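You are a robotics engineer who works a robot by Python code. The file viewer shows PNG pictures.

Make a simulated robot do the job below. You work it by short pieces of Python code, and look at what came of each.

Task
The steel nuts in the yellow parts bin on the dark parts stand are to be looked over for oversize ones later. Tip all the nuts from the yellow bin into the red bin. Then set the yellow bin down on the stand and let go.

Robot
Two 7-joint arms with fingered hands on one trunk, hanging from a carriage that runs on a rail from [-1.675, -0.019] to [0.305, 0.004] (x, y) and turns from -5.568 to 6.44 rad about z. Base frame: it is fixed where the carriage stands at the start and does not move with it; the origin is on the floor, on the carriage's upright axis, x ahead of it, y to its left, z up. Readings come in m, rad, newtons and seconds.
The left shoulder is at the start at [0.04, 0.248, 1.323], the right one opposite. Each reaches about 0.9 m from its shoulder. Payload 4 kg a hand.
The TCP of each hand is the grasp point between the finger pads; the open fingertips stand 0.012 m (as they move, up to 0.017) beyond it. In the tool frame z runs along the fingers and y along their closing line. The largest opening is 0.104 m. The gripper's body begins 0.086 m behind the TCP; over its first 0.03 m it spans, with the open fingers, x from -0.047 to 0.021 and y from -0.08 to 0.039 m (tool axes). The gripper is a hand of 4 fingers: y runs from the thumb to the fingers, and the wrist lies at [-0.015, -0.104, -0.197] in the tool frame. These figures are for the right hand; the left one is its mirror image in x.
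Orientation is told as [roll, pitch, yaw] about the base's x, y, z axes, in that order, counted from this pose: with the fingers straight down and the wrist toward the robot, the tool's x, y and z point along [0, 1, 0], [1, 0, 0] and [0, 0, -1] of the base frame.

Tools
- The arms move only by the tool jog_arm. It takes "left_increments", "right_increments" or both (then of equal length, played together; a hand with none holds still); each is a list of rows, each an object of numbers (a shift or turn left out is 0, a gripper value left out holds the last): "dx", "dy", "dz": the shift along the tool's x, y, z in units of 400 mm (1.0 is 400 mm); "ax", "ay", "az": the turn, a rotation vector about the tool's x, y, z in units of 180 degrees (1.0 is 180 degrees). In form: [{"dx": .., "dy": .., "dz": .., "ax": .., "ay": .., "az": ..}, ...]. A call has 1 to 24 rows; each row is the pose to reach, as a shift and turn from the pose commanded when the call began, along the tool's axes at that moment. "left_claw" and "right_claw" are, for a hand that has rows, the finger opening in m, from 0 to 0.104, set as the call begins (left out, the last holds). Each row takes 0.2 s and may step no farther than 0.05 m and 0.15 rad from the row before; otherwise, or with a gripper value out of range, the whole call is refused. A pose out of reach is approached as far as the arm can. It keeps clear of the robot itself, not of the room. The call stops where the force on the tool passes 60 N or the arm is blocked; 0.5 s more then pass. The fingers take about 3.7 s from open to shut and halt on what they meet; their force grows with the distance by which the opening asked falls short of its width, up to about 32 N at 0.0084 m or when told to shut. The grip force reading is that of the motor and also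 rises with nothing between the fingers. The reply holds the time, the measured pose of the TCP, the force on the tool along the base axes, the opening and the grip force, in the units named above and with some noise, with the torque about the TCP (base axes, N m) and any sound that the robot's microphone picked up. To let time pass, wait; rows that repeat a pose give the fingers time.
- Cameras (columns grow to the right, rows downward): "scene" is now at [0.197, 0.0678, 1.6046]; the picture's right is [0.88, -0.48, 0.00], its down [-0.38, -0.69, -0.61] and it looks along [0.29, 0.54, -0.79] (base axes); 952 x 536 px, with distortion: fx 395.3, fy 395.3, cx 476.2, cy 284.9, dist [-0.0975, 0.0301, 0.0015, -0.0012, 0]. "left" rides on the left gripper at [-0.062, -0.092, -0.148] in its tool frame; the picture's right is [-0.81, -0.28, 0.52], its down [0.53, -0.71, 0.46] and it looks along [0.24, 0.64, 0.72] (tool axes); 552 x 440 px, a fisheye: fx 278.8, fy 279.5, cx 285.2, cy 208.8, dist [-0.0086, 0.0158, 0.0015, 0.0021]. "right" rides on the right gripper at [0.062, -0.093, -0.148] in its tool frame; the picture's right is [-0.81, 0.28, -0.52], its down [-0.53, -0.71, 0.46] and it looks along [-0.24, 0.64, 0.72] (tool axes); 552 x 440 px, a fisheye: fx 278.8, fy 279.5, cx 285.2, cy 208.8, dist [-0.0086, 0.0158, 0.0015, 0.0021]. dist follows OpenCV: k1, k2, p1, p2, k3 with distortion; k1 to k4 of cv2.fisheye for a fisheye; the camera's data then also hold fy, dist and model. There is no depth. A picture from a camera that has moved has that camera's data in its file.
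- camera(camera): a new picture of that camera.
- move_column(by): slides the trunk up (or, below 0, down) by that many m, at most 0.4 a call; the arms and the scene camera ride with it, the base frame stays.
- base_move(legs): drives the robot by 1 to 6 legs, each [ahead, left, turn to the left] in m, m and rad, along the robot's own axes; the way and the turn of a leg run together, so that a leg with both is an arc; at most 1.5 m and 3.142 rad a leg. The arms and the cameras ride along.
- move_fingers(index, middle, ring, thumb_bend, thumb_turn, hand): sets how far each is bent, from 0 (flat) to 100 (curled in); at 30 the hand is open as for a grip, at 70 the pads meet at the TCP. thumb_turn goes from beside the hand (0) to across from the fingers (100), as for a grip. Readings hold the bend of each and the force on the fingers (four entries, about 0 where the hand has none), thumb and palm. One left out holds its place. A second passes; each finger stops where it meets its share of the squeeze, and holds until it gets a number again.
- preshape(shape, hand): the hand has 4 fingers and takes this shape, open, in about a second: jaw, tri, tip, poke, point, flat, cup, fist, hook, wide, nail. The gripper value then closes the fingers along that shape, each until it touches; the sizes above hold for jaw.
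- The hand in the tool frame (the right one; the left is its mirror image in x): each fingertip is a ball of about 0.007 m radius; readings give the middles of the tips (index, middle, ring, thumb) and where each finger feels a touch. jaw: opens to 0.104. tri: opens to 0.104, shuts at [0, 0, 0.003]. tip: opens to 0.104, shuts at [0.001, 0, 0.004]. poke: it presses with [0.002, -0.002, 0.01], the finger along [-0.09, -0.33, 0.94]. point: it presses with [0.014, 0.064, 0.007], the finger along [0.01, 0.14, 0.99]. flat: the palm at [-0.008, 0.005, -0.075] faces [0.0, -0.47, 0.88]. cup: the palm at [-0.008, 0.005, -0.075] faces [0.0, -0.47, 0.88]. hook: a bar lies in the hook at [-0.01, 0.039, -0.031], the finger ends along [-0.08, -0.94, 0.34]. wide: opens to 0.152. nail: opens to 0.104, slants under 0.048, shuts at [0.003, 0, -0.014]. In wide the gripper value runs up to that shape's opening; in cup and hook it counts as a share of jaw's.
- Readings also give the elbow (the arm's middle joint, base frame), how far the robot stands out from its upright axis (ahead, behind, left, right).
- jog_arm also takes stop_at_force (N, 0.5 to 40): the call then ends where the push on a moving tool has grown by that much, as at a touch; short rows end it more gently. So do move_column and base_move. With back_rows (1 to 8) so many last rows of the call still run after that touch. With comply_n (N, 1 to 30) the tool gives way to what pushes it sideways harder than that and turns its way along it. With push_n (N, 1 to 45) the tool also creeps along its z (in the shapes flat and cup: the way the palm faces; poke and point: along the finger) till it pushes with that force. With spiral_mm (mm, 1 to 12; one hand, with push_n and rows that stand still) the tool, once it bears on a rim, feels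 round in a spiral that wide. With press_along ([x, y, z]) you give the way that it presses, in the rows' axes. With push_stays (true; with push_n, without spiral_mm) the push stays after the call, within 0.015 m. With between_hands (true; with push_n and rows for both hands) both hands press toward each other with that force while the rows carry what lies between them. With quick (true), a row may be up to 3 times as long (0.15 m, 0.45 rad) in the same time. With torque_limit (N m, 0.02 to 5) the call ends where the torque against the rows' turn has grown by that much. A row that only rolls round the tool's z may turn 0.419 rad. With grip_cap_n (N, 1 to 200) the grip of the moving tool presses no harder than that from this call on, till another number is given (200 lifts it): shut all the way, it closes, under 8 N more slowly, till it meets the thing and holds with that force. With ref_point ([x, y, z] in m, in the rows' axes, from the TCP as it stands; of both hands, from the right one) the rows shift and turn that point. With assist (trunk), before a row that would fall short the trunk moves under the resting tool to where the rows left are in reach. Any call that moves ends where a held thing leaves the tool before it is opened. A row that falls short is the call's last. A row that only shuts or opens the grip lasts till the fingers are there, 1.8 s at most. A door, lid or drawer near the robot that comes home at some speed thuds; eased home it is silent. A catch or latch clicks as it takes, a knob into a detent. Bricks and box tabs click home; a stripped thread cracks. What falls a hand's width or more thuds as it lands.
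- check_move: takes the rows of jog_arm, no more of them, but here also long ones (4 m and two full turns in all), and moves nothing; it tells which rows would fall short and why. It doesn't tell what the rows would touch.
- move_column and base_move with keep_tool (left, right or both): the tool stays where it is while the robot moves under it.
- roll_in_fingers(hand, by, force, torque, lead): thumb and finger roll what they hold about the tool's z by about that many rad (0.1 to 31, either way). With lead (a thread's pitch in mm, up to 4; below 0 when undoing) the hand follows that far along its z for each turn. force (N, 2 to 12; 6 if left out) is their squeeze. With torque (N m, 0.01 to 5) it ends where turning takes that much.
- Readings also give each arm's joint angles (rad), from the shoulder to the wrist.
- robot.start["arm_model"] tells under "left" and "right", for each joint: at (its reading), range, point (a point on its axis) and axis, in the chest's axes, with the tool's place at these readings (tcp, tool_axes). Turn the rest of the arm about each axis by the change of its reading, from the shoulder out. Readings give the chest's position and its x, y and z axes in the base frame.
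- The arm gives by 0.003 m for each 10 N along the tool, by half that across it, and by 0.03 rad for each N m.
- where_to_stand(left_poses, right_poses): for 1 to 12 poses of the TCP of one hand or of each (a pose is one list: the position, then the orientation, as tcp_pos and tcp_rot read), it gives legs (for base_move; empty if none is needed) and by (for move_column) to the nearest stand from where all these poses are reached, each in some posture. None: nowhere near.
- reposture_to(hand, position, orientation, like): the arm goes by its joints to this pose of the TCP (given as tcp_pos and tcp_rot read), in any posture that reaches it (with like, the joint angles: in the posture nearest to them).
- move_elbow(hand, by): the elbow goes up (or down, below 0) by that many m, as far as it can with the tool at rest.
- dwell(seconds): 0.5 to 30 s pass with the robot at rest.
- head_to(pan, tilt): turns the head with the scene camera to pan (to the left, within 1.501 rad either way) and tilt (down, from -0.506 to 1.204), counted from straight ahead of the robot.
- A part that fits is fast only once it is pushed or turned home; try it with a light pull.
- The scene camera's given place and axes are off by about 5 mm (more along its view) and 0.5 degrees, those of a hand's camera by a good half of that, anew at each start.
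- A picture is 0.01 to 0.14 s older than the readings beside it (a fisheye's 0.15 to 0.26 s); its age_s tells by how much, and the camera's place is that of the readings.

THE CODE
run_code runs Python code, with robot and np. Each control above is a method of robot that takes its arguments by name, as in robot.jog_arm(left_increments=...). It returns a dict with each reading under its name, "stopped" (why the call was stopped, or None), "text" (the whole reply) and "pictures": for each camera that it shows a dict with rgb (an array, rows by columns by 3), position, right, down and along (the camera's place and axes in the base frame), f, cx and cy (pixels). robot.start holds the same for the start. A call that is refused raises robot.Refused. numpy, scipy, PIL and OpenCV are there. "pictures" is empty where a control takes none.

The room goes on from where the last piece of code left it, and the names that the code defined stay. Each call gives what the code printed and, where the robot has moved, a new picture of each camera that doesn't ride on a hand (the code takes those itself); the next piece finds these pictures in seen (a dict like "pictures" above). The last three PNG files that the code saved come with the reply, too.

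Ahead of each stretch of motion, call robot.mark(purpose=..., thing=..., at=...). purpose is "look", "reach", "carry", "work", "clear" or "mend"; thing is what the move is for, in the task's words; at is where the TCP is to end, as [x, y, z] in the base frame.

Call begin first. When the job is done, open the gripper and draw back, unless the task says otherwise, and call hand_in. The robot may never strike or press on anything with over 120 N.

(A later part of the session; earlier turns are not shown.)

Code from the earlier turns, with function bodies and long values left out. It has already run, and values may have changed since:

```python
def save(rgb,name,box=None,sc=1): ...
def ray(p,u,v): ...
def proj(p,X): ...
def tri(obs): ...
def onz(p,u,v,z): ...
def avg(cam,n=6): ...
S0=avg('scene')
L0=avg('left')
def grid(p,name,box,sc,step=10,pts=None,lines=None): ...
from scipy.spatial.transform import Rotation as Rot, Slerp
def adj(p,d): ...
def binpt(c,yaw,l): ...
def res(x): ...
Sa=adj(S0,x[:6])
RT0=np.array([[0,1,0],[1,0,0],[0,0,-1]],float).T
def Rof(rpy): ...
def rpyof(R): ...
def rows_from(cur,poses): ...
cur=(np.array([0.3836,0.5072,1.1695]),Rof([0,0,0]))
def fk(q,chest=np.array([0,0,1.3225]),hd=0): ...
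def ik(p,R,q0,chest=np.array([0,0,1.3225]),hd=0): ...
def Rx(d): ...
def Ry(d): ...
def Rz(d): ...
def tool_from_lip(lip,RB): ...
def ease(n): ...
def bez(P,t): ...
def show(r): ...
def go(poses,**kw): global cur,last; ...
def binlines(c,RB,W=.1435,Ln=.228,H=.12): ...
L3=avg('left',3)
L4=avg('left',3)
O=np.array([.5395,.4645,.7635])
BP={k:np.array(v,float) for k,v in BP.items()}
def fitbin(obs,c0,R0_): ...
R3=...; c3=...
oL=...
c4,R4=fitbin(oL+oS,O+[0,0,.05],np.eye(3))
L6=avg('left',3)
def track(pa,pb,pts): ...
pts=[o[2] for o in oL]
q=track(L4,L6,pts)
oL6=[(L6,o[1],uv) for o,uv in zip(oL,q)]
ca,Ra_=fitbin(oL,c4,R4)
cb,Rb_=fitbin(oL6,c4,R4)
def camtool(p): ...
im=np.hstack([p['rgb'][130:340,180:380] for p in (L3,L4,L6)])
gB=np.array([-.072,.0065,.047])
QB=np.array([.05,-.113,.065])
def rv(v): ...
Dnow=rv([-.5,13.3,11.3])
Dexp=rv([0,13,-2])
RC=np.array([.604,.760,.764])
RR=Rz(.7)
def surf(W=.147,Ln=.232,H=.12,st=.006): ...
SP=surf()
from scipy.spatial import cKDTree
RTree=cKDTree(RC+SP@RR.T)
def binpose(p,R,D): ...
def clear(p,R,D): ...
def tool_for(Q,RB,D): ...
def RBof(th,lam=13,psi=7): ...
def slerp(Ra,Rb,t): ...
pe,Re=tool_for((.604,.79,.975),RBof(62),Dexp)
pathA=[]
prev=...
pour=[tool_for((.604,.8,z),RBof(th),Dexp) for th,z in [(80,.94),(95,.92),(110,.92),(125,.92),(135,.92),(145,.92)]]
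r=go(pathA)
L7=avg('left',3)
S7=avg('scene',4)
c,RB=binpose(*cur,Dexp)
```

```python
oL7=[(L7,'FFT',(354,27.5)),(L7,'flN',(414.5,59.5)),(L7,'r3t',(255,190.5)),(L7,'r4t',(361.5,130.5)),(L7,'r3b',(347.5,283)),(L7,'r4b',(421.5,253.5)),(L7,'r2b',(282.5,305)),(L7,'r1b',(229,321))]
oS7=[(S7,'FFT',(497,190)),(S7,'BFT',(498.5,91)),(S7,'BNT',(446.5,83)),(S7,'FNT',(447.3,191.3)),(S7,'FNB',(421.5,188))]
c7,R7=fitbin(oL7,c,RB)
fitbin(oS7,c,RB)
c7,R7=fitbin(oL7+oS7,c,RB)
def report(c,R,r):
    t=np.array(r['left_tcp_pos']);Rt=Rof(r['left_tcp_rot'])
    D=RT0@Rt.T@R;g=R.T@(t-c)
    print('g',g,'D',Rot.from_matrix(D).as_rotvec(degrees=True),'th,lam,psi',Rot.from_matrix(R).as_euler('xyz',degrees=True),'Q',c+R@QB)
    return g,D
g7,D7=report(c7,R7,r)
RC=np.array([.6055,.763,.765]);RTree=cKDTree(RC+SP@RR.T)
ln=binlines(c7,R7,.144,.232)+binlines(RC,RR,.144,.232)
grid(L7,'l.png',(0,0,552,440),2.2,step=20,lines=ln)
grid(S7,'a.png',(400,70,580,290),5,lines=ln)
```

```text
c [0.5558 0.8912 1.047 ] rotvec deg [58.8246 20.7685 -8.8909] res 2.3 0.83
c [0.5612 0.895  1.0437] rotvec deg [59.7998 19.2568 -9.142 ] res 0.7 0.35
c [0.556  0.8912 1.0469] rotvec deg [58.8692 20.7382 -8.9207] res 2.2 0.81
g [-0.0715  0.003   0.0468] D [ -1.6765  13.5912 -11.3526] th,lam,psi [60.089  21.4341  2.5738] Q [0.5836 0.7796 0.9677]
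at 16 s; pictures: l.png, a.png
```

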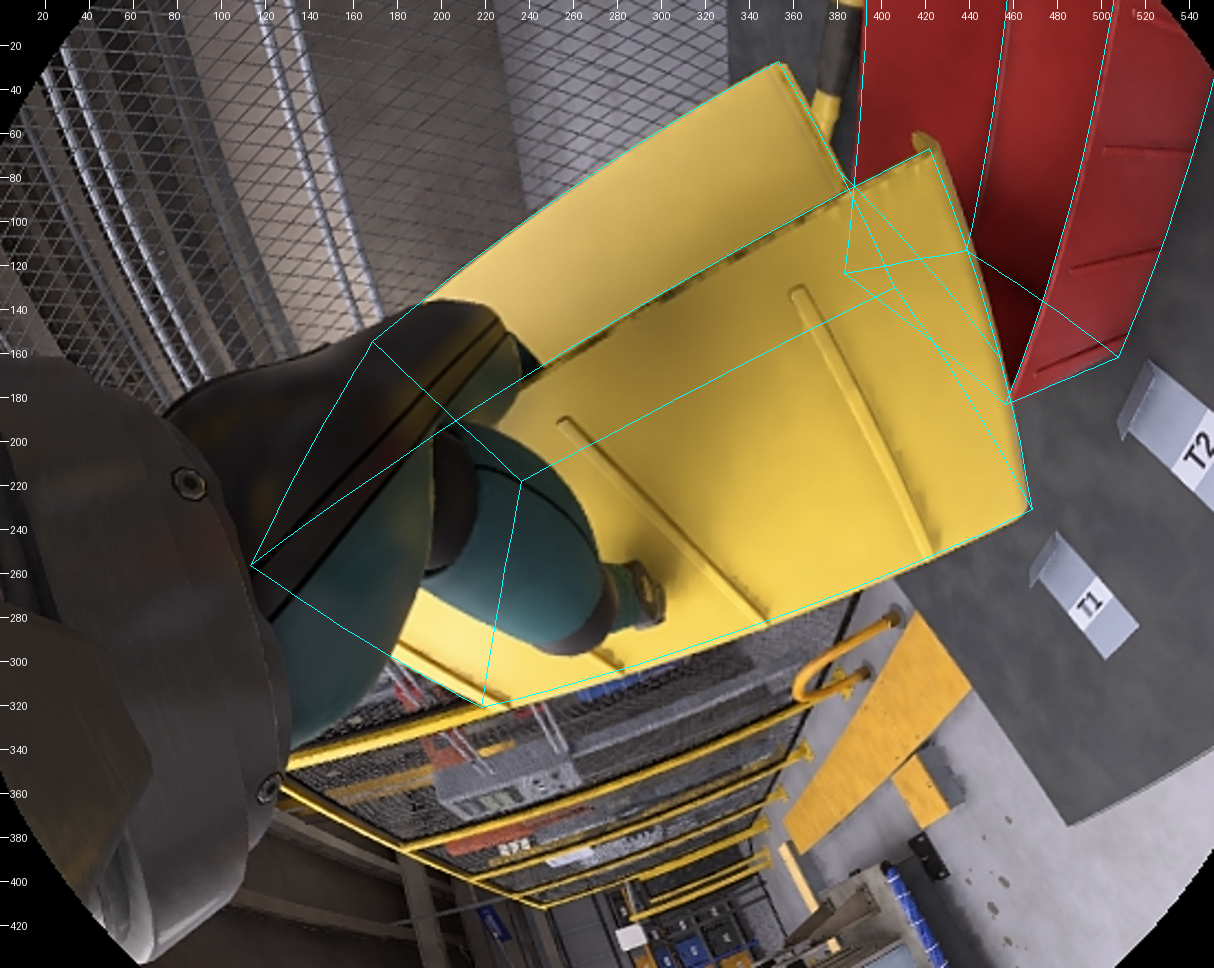

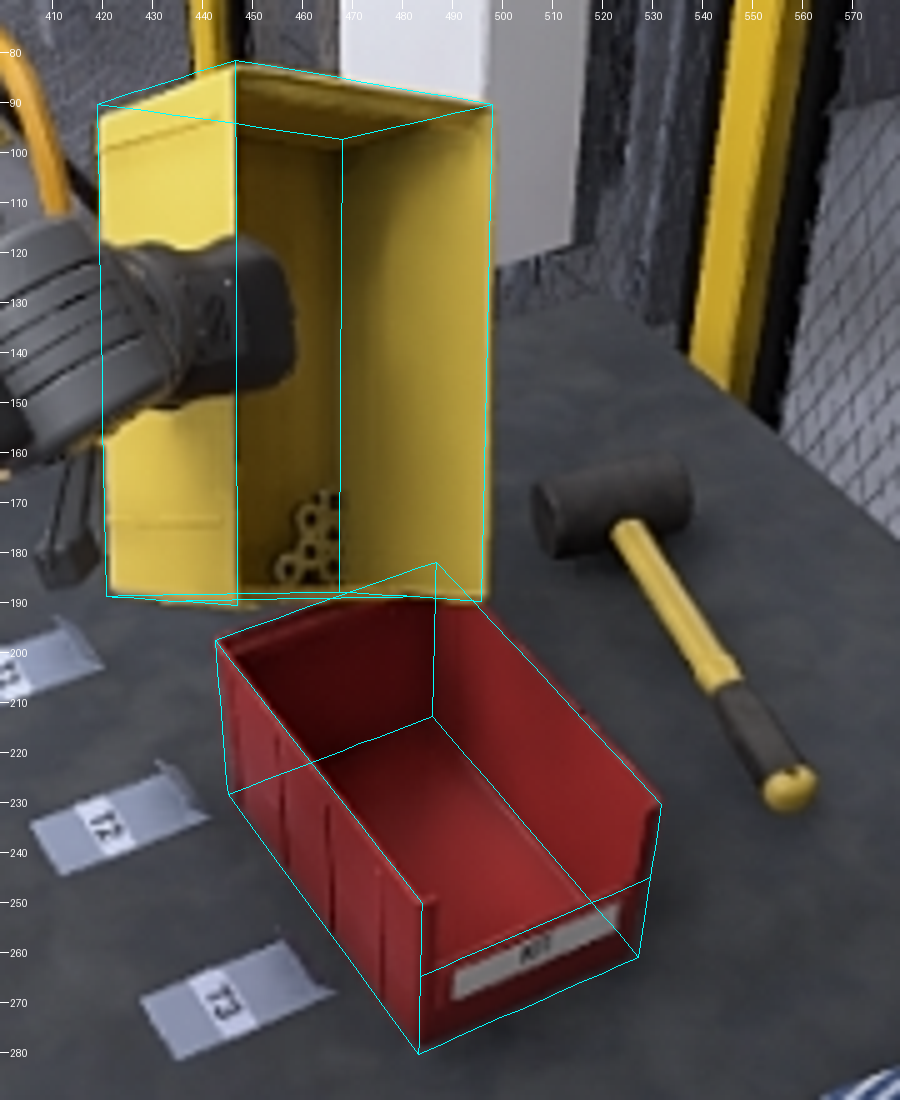

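```python
gB=g7.copy()
Dp=rv([-1.7,13.3,-12.5])
def sm(t): t=np.clip(t,0,1);return t*t*(3-2*t)
Q0=binpose(*cur,D7);Q0=Q0[0]+Q0[1]@QB
e0=Rot.from_matrix(binpose(*cur,D7)[1]).as_euler('xyz',degrees=True)
def pourpose(th):
    a=sm((th-e0[0])/(88-e0[0]))*.5+.5*np.clip((th-e0[0])/(88-e0[0]),0,1)
    Q=Q0*(1-a)+a*np.array([.607,.815,.92]);Q[2]-=.02*sm((th-85)/28)
    return tool_for(Q,RBof(th,e0[1]+(18-e0[1])*a,e0[2]+(6-e0[2])*a),slerp(D7,Dp,a))
ths=e0[0]+(130-e0[0])*(1-(1-ease(24))**1.12)
pathB=[pourpose(t) for t in ths]
prev=cur
for th,(p,R) in zip(list(ths)+[140,150],pathB+[pourpose(140),pourpose(150)]):
    c,RB=binpose(p,R,Dp)
    print(round(th),p,np.round(np.degrees(rpyof(R))),'Q',c+RB@QB,[float(round(clear(p,R,D),3)) for D in (Dp,rv([-2,13,-18]),rv([0,-5,-12]))],round(np.linalg.norm(p-prev[0]),3),round(Rot.from_matrix(prev[1].T@R).magnitude(),3),'cam',p+R@[-.062,-.092,-.148]);prev=(p,R)
print(robot.check_move(left_increments=rows_from(cur,pathB[1::2]+[pourpose(140),pourpose(150)]))['text'])
```

```text
61 [0.5    0.8483 1.0972] [62.  5. -4.] Q [0.5796 0.7794 0.965 ] [0.056, 0.048, 0.072] 0.002 0.023 cam [0.3993 0.695  1.1209]
63 [0.5016 0.8468 1.0968] [63.  5. -4.] Q [0.5809 0.7812 0.9628] [0.054, 0.048, 0.071] 0.002 0.03 cam [0.3996 0.6937 1.1158]
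65 [0.5036 0.8452 1.0955] [65.  5. -4.] Q [0.5828 0.7838 0.9595] [0.051, 0.048, 0.07] 0.003 0.037 cam [0.4002 0.6925 1.1087]
68 [0.5062 0.8437 1.0931] [68.  5. -5.] Q [0.5855 0.7873 0.955 ] [0.048, 0.044, 0.068] 0.004 0.044 cam [0.4013 0.6915 1.0992]
71 [0.5093 0.8422 1.0895] [71.  5. -5.] Q [0.589  0.7919 0.9493] [0.042, 0.038, 0.065] 0.005 0.05 cam [0.4029 0.691  1.0874]
74 [0.5128 0.8406 1.0847] [74.  5. -5.] Q [0.5931 0.7972 0.9426] [0.036, 0.032, 0.061] 0.006 0.056 cam [0.4049 0.6908 1.0736]
78 [0.5165 0.8387 1.0792] [77.  4. -6.] Q [0.5975 0.8029 0.9353] [0.029, 0.024, 0.055] 0.007 0.061 cam [0.4072 0.6909 1.0585]
82 [0.5202 0.836  1.0737] [81.  4. -6.] Q [0.6018 0.8084 0.9284] [0.025, 0.018, 0.047] 0.007 0.065 cam [0.4094 0.6911 1.043 ]
86 [0.5235 0.8321 1.0691] [85.  5. -7.] Q [0.6054 0.813  0.9225] [0.023, 0.014, 0.041] 0.007 0.068 cam [0.4109 0.691  1.0285]
90 [0.5257 0.8256 1.0663] [89.  5. -7.] Q [0.607  0.815  0.9186] [0.023, 0.014, 0.038] 0.007 0.07 cam [0.4104 0.6898 1.0166]
94 [0.5269 0.8173 1.0642] [92.  6. -8.] Q [0.607  0.815  0.9154] [0.024, 0.016, 0.037] 0.009 0.072 cam [0.4083 0.6877 1.0062]
98 [0.5279 0.8089 1.0604] [96.  7. -9.] Q [0.607  0.815  0.9112] [0.024, 0.016, 0.035] 0.009 0.072 cam [0.4061 0.6862 0.9948]
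102 [0.5288 0.8006 1.056 ] [100.   8. -10.] Q [0.607  0.815  0.9069] [0.024, 0.015, 0.033] 0.009 0.071 cam [0.4038 0.6853 0.9832]
106 [0.5294 0.7925 1.0516] [104.   9. -11.] Q [0.607  0.815  0.9032] [0.024, 0.016, 0.032] 0.009 0.069 cam [0.4015 0.6849 0.9724]
110 [0.5298 0.7849 1.048 ] [107.  10. -11.] Q [0.607  0.815  0.9008] [0.025, 0.017, 0.032] 0.008 0.066 cam [0.3993 0.685  0.9632]
113 [0.5301 0.7777 1.0457] [110.  11. -12.] Q [0.607 0.815 0.9  ] [0.028, 0.019, 0.031] 0.008 0.062 cam [0.3972 0.6855 0.956 ]
117 [0.5302 0.7711 1.044 ] [114.  12. -12.] Q [0.607 0.815 0.9  ] [0.031, 0.022, 0.03] 0.007 0.058 cam [0.3952 0.6864 0.9502]
120 [0.5302 0.7653 1.042 ] [116.  13. -12.] Q [0.607 0.815 0.9  ] [0.033, 0.025, 0.03] 0.006 0.053 cam [0.3933 0.6875 0.9449]
122 [0.5301 0.7601 1.0401] [119.  14. -13.] Q [0.607 0.815 0.9  ] [0.035, 0.026, 0.03] 0.005 0.047 cam [0.3917 0.6887 0.9403]
125 [0.5299 0.7558 1.0382] [121.  15. -13.] Q [0.607 0.815 0.9  ] [0.036, 0.028, 0.03] 0.005 0.04 cam [0.3903 0.69   0.9364]
127 [0.5297 0.7522 1.0365] [123.  15. -13.] Q [0.607 0.815 0.9  ] [0.036, 0.028, 0.029] 0.004 0.034 cam [0.3891 0.6911 0.9331]
128 [0.5296 0.7493 1.0351] [124.  16. -13.] Q [0.607 0.815 0.9  ] [0.037, 0.029, 0.029] 0.003 0.027 cam [0.3881 0.6921 0.9305]
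129 [0.5294 0.7472 1.0339] [125.  16. -13.] Q [0.607 0.815 0.9  ] [0.037, 0.03, 0.029] 0.002 0.02 cam [0.3874 0.6929 0.9286]
130 [0.5293 0.7459 1.0332] [126.  16. -13.] Q [0.607 0.815 0.9  ] [0.037, 0.03, 0.029] 0.002 0.013 cam [0.387  0.6935 0.9274]
140 [0.5273 0.7291 1.0217] [135.  19. -13.] Q [0.607 0.815 0.9  ] [0.037, 0.034, 0.028] 0.02 0.175 cam [0.381  0.7023 0.9119]
150 [0.5243 0.7145 1.0077] [145.  23. -13.] Q [0.607 0.815 0.9  ] [0.038, 0.035, 0.028] 0.02 0.175 cam [0.3753 0.7138 0.8982]
every row is in reach
left fingertips at the last pose, as now bent (base frame): [[0.528, 0.721, 1.006], [0.532, 0.708, 1.013], [0.535, 0.69, 1.02], [0.519, 0.715, 1.013]]
at 16 s; pictures: scene
```

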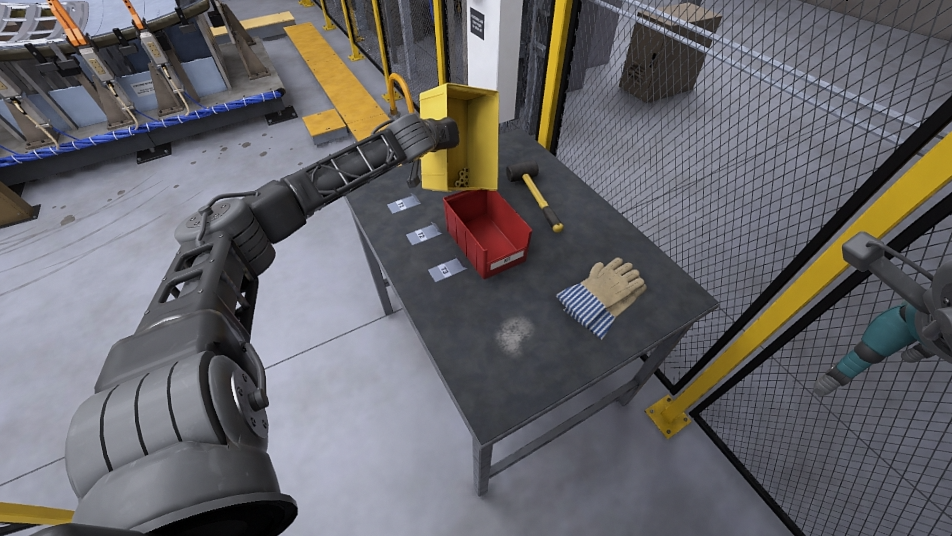

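```python
robot.mark(purpose='work',thing='nuts from the yellow bin into the red bin',at=[float(v) for v in pathB[-1][0]])
r=go(pathB)
L8=avg('left',3);S8=avg('scene',4)
c,RB=binpose(*cur,Dp)
grid(L8,'l.png',(0,0,552,440),2.2,step=20,pts=[c+RB@v for v in BP.values()])
grid(S8,'a.png',(400,90,580,290),5.5)
```

```text
stopped None
time_s 21.5
left_tcp_pos [0.5307, 0.7449, 1.0324]
left_tcp_rot [2.199, 0.288, -0.227]
left_ft_force [0.6, -0.7, -3.0]
left_torque [0.01, 0.24, 0.03]
left_opening 0.0001
left_grip_force 32.6
left_bend [71.0, 71.0, 71.0, 70.0, 100.0]
left_finger forces [16.7, 8.9, 6.9, 0.0, 31.0, 0.0]
left_fingertips [[-0.0042, 0.0034, 0.0032], [0.009, 0.0051, 0.0028], [0.0268, 0.0059, -0.001], [0.0004, -0.0079, 0.0029]]
left_joint angles [-0.016, 0.836, -0.058, 1.112, -1.93, -0.667, 0.646]
left_elbow [0.0675, 0.4887, 1.1006]
chest position [0.0003, -0.0002, 1.324]
>> left_touch: [[-0.0049, -0.0009, 0.0041], [0.0101, 0.0008, 0.0042], [0.027, 0.0021, 0.0], [0.0, -0.0036, 0.0023]]
>> left joints allow a turn about the tool's z of: [0.175, -0.698]
>> heard: thud, thud, thud, thud
at 22 s; pictures: scene, l.png, a.png
```

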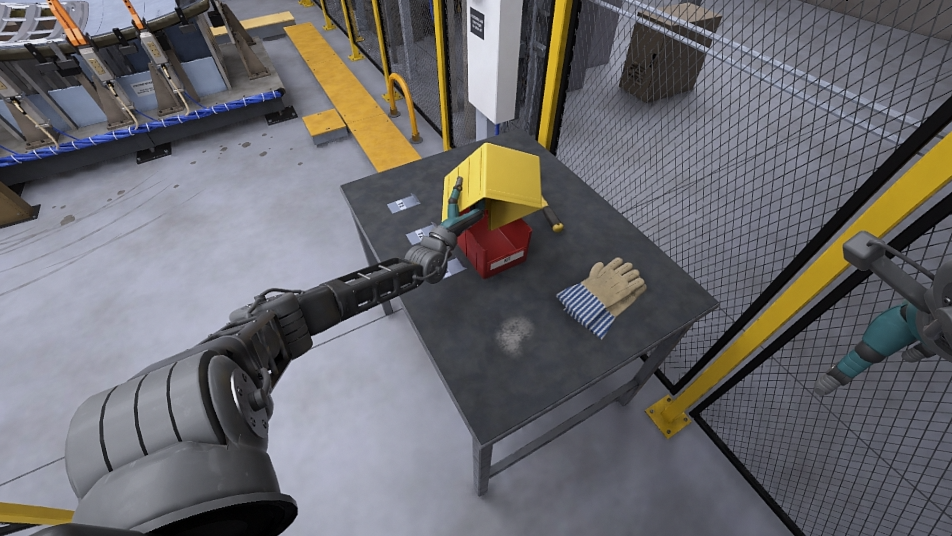

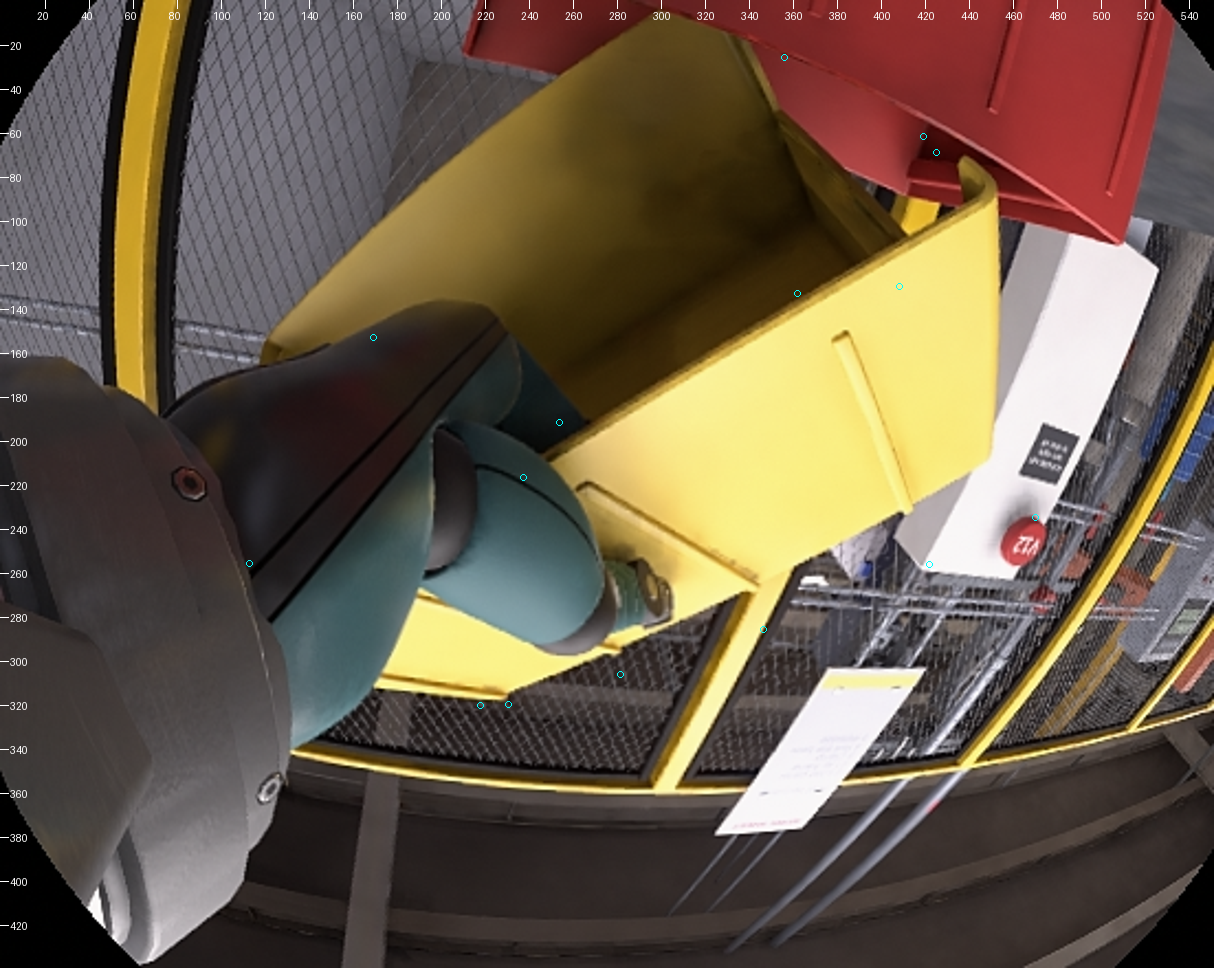

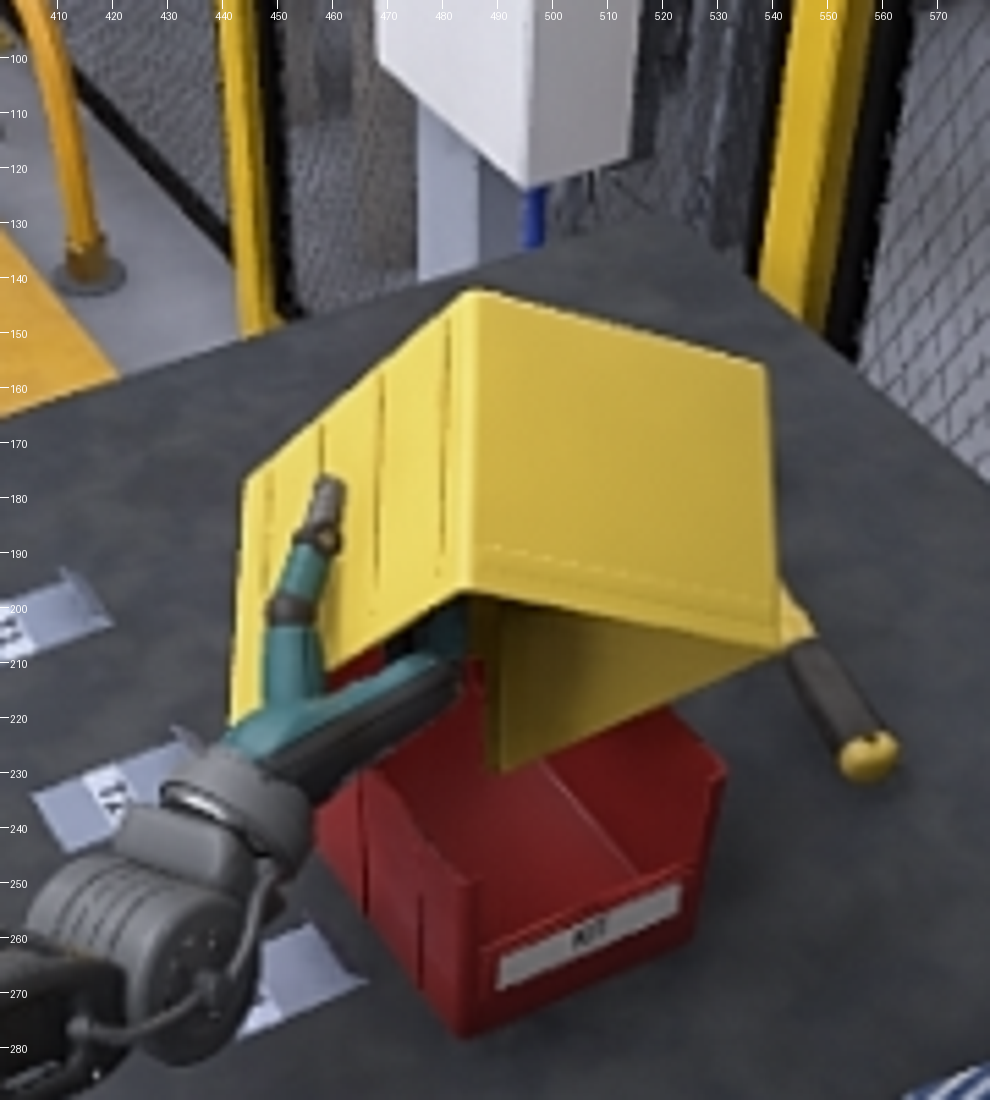

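```python
oL8=[(L8,'flN',(437.5,70.5)),(L8,'r3t',(264,220.5)),(L8,'r4t',(381,151.5)),(L8,'r3b',(343,265.5)),(L8,'r4b',(411,232.5)),(L8,'r2b',(280,295)),(L8,'r1b',(229.5,316)),(L8,'BFT',(117.5,155.5))]
oS8=[(S8,'FFT',(490,230.5)),(S8,'BFT',(542,208)),(S8,'BNT',(483.7,196.5)),(S8,'FNB',(443.5,177)),(S8,'BNB',(484.5,141.7)),(S8,'BFB',(539,156))]
fitbin(oL8,c,RB);fitbin(oS8,c,RB)
c8,R8=fitbin(oL8+oS8,c,RB)
g8,D8=report(c8,R8,r)
for k in ['FFT','FNT','FFB','FNB']: print(k,c8+R8@BP[k])
print('clear',RTree.query(c8+SP@R8.T)[0].min())
def gam(p,g=.55):
    q=dict(p);q['rgb']=(255*(p['rgb']/255.)**g).astype(np.uint8);return q
L8=avg('left',6);S8=avg('scene',8)
grid(gam(L8),'l.png',(250,0,480,200),5)
grid(gam(S8,.7),'a.png',(440,200,550,300),9)
grid(gam(S8,.75),'b.png',(330,110,740,510),2.7,step=20)
```

```text
c [0.6109 0.7667 1.0251] rotvec deg [124.4221  -1.8104 -34.8763] res 1.7 0.63
c [0.6098 0.7622 1.0302] rotvec deg [124.8919  -2.6546 -33.6893] res 1.9 0.74
c [0.611  0.7668 1.0254] rotvec deg [124.518   -1.8906 -34.6987] res 1.6 0.8
g [-0.0686  0.0043  0.0474] D [-0.9882 -5.7429 -5.4424] th,lam,psi [124.4252  24.2596 -14.663 ] Q [0.606  0.7787 0.8864]
FFT [0.601  0.7349 0.8468]
FNT [0.474  0.7681 0.9059]
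FFB [0.6531 0.8236 0.9086]
FNB [0.5261 0.8568 0.9678]
clear 0.03183485775760416
at 22 s; pictures: l.png, a.png, b.png
```

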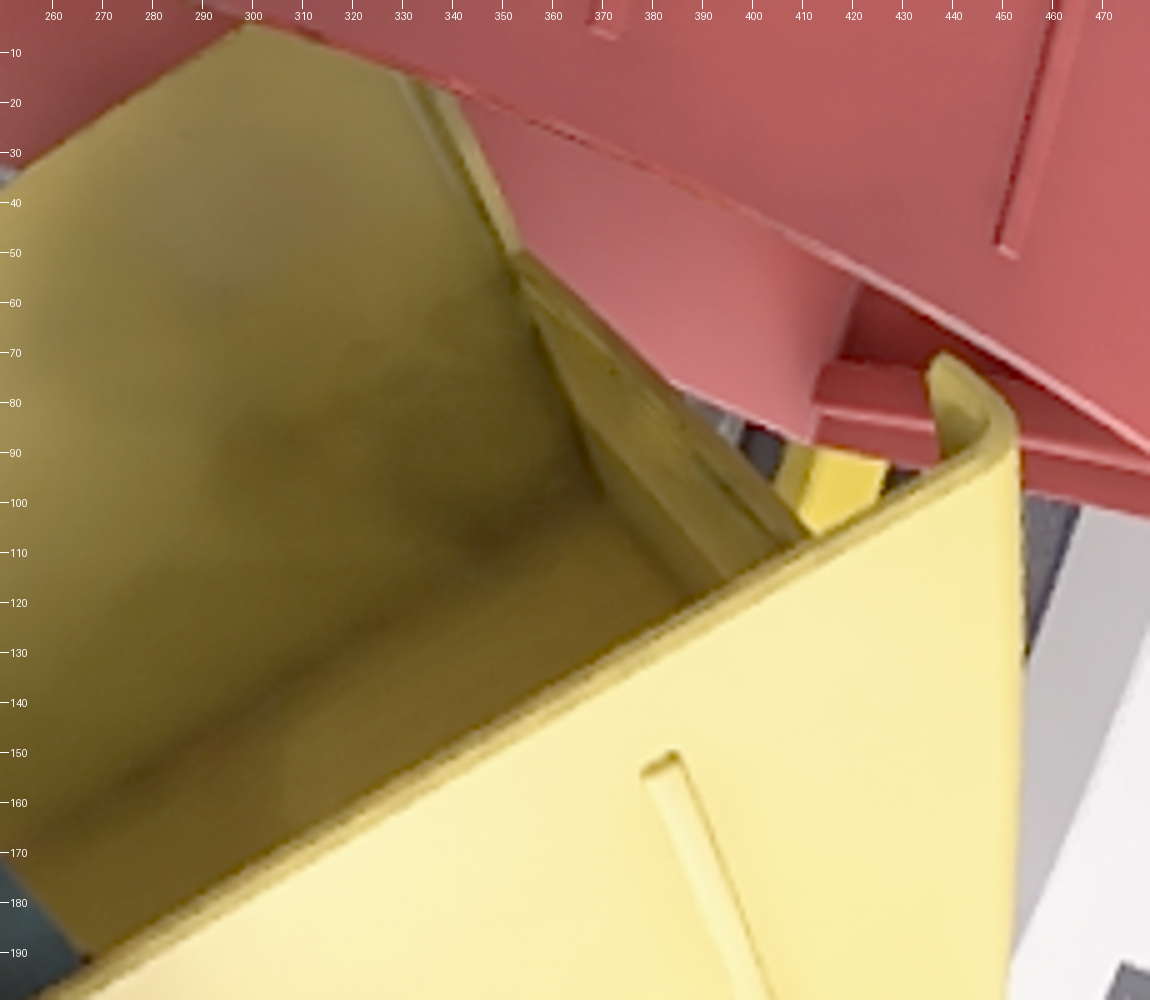

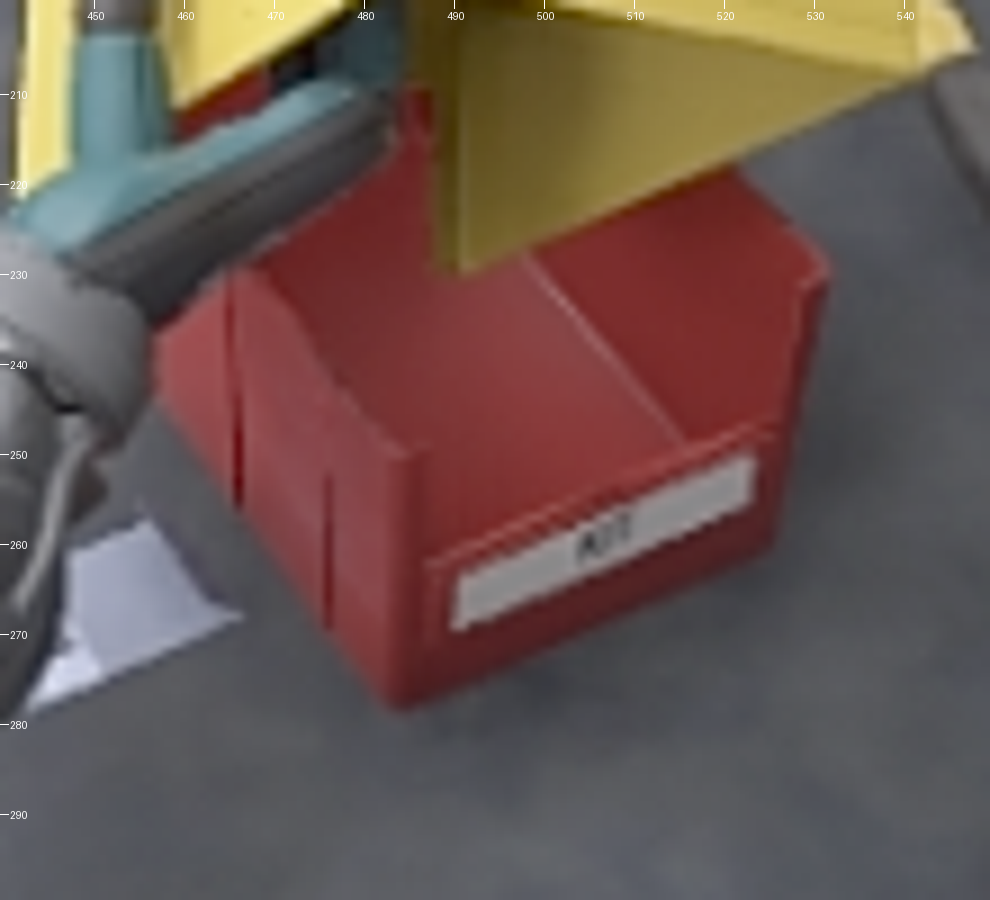

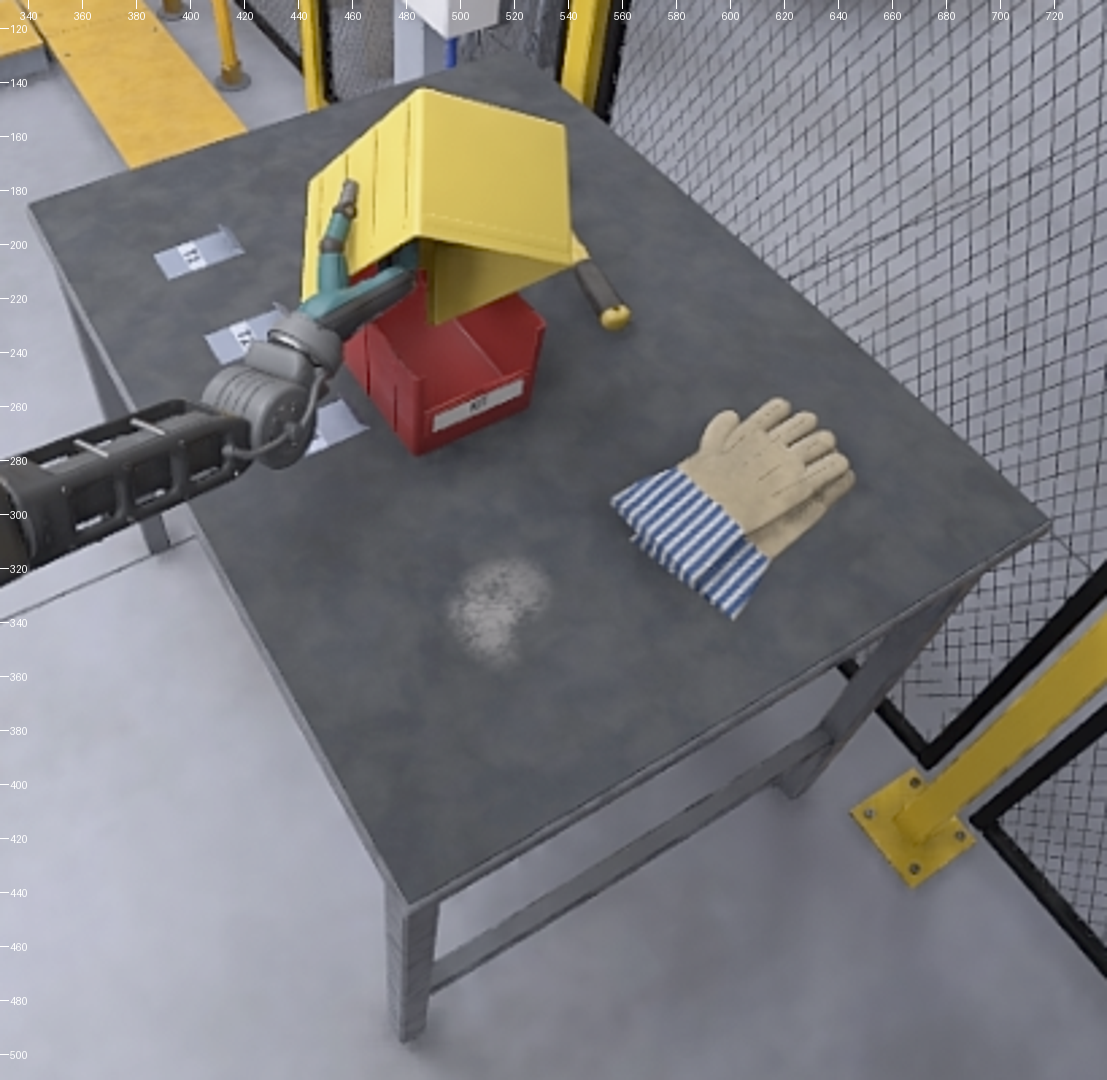

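```python
gB=np.array([-.0705,.0045,.047])
Dl=rv([-.5,13,10])
# end of the carry: bin level, 3.5 cm over its old place
pset=O+[0,-.005,.035]+gB;Rset=Dl.T@RT0
print(pset,np.degrees(rpyof(Rset)))
P8=cur
CP=[P8[0],P8[0]+[0,.02,.10],(.52,.66,1.13),(pset[0],pset[1]-.03,1.1),pset]
def back(t): return bez(CP,t),slerp(P8[1],Rset,np.clip(t/.92,0,1)*.6+.4*sm(t/.92))
Ds=[D8,rv([-1,-6,-10]),rv([-1,14,-12]),rv([-1,14,0]),rv([-1,14,13])]
for t in np.linspace(0,1,21):
    p,R=back(t);print(round(t,2),p,np.round(np.degrees(rpyof(R))),[float(round(clear(p,R,D),3)) for D in Ds],'cam',p+R@[-.062,-.092,-.148])
print(robot.check_move(left_increments=rows_from(cur,[back(t) for t in np.linspace(.05,1,20)]))['text'])
```

```text
[0.469  0.464  0.8455] [  1.662  -12.8881 -10.2309]
0.0 [0.5293 0.7459 1.0332] [126.  16. -13.] [0.032, 0.028, 0.037, 0.015, 0.009] cam [0.387  0.6935 0.9274]
0.05 [0.5292 0.748  1.0517] [121.  16. -14.] [0.042, 0.04, 0.048, 0.028, 0.026] cam [0.3864 0.6869 0.9512]
0.1 [0.5286 0.7464 1.0673] [116.  15. -15.] [0.051, 0.045, 0.056, 0.037, 0.042] cam [0.3855 0.6757 0.9738]
0.15 [0.5277 0.7412 1.0802] [110.  13. -17.] [0.058, 0.045, 0.063, 0.048, 0.057] cam [0.3842 0.6605 0.9958]
0.2 [0.5263 0.7325 1.0904] [103.  12. -18.] [0.055, 0.045, 0.071, 0.061, 0.072] cam [0.3826 0.6419 1.0172]
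0.25 [0.5243 0.7205 1.0982] [ 96.  10. -19.] [0.07, 0.058, 0.071, 0.069, 0.087] cam [0.3805 0.6209 1.0381]
0.3 [0.5218 0.7055 1.1035] [ 89.   8. -20.] [0.077, 0.076, 0.078, 0.083, 0.097] cam [0.3781 0.5982 1.0584]
0.35 [0.5188 0.6879 1.1063] [ 81.   6. -20.] [0.078, 0.076, 0.08, 0.083, 0.095] cam [0.3754 0.5747 1.0777]
0.4 [0.5153 0.668  1.1067] [ 73.   4. -21.] [0.087, 0.081, 0.075, 0.081, 0.093] cam [0.3724 0.5511 1.0958]
0.45 [0.5113 0.6462 1.1044] [ 65.   1. -21.] [0.091, 0.089, 0.07, 0.084, 0.092] cam [0.3691 0.5282 1.1118]
0.5 [0.507  0.6231 1.0995] [ 58.  -1. -20.] [0.106, 0.106, 0.091, 0.099, 0.104] cam [0.3656 0.5066 1.1251]
0.55 [0.5023 0.5991 1.0917] [ 50.  -3. -20.] [0.131, 0.131, 0.122, 0.125, 0.128] cam [0.362  0.4867 1.135 ]
0.6 [0.4974 0.575  1.0808] [ 42.  -5. -19.] [0.152, 0.152, 0.147, 0.148, 0.15] cam [0.3583 0.4688 1.1407]
0.65 [0.4925 0.5512 1.0666] [ 34.  -7. -18.] [0.161, 0.161, 0.157, 0.158, 0.158] cam [0.3545 0.4534 1.1415]
0.7 [0.4875 0.5286 1.0488] [ 27.  -9. -16.] [0.157, 0.157, 0.154, 0.153, 0.152] cam [0.3508 0.4405 1.1368]
0.75 [0.4828 0.5079 1.0271] [ 20. -10. -15.] [0.138, 0.14, 0.135, 0.133, 0.131] cam [0.3473 0.4303 1.1262]
0.8 [0.4785 0.49   1.0011] [ 14. -11. -13.] [0.109, 0.111, 0.107, 0.104, 0.099] cam [0.3441 0.4231 1.1092]
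0.85 [0.4747 0.4757 0.9704] [  8. -12. -12.] [0.085, 0.087, 0.084, 0.081, 0.071] cam [0.3414 0.4192 1.0855]
0.9 [0.4717 0.4659 0.9346] [  3. -13. -11.] [0.077, 0.078, 0.077, 0.075, 0.064] cam [0.3393 0.4189 1.0549]
0.95 [0.4697 0.4617 0.8931] [  2. -13. -10.] [0.082, 0.082, 0.082, 0.081, 0.069] cam [0.3376 0.4182 1.0151]
1.0 [0.469  0.464  0.8455] [  2. -13. -10.] [0.08, 0.08, 0.08, 0.079, 0.065] cam [0.3369 0.4205 0.9674]
every row is in reach
left fingertips at the last pose, as now bent (base frame): [[0.472, 0.459, 0.842], [0.476, 0.472, 0.844], [0.479, 0.49, 0.849], [0.462, 0.467, 0.841]]
at 22 s; pictures: scene
```

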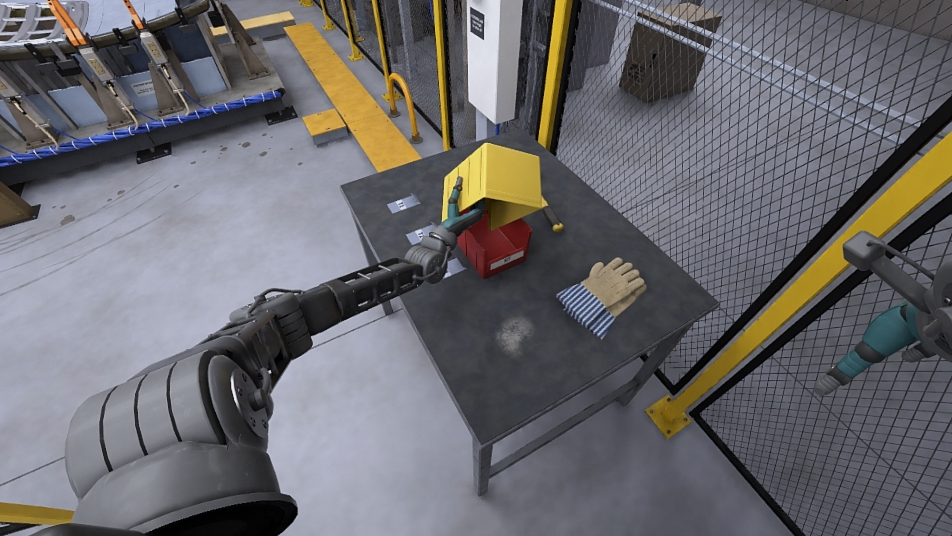

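```python
tt=np.linspace(0,1,401);PP=[back(t) for t in tt]
ds=[np.hypot(np.linalg.norm(b[0]-a[0])/.04,Rot.from_matrix(a[1].T@b[1]).magnitude()/.15) for a,b in zip(PP[:-1],PP[1:])]
sc=np.r_[0,np.cumsum(ds)]
v=np.r_[.35,.65,.9,np.ones(16),.95,.85,.7,.5,.25];u=np.cumsum(v)/v.sum()
pathC=[back(t) for t in np.interp(u*sc[-1],sc,tt)]
st=[(np.linalg.norm(b[0]-a[0]),Rot.from_matrix(a[1].T@b[1]).magnitude()) for a,b in zip([cur]+pathC[:-1],pathC)]
print(np.max(st,0))
assert np.max(st,0)[0]<.05 and np.max(st,0)[1]<.148
robot.mark(purpose='carry',thing='yellow bin',at=[float(v) for v in pset])
r=go(pathC)
L9=avg('left',3);S9=avg('scene',4)
c,RB=binpose(*cur,Dl)
grid(L9,'l.png',(0,0,552,440),2.2,step=20,pts=[c+RB@v for v in BP.values()])
grid(S9,'a.png',(400,160,640,400),4.5)
```

```text
[0.0317 0.1334]
stopped None
time_s 26.8
left_tcp_pos [0.4694, 0.4656, 0.8455]
left_tcp_rot [0.027, -0.227, -0.178]
left_ft_force [-0.8, 0.2, -3.6]
left_torque [0.0, 0.21, 0.0]
left_opening 0.0001
left_grip_force 31.9
left_bend [68.0, 71.0, 71.0, 72.0, 100.0]
left_finger forces [20.3, 6.7, 1.6, 0.1, 28.5, 0.1]
left_fingertips [[-0.0058, 0.0065, 0.0046], [0.0117, 0.0045, 0.0043], [0.0262, 0.0031, -0.0022], [-0.0027, -0.0055, 0.0021]]
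left_joint angles [-0.375, 0.782, 0.136, 1.709, 1.016, -0.531, -0.326]
left_elbow [-0.0135, 0.4794, 1.1015]
chest position [0.0003, -0.0001, 1.3243]
>> left_touch: [[-0.0069, 0.0031, 0.0041], [0.0119, -0.0002, 0.0035], [0.0264, -0.0012, -0.003], [-0.001, -0.0009, 0.0033]]
>> left joints allow a turn about the tool's z of: [2.967, -1.571]
at 27 s; pictures: scene, l.png, a.png
```

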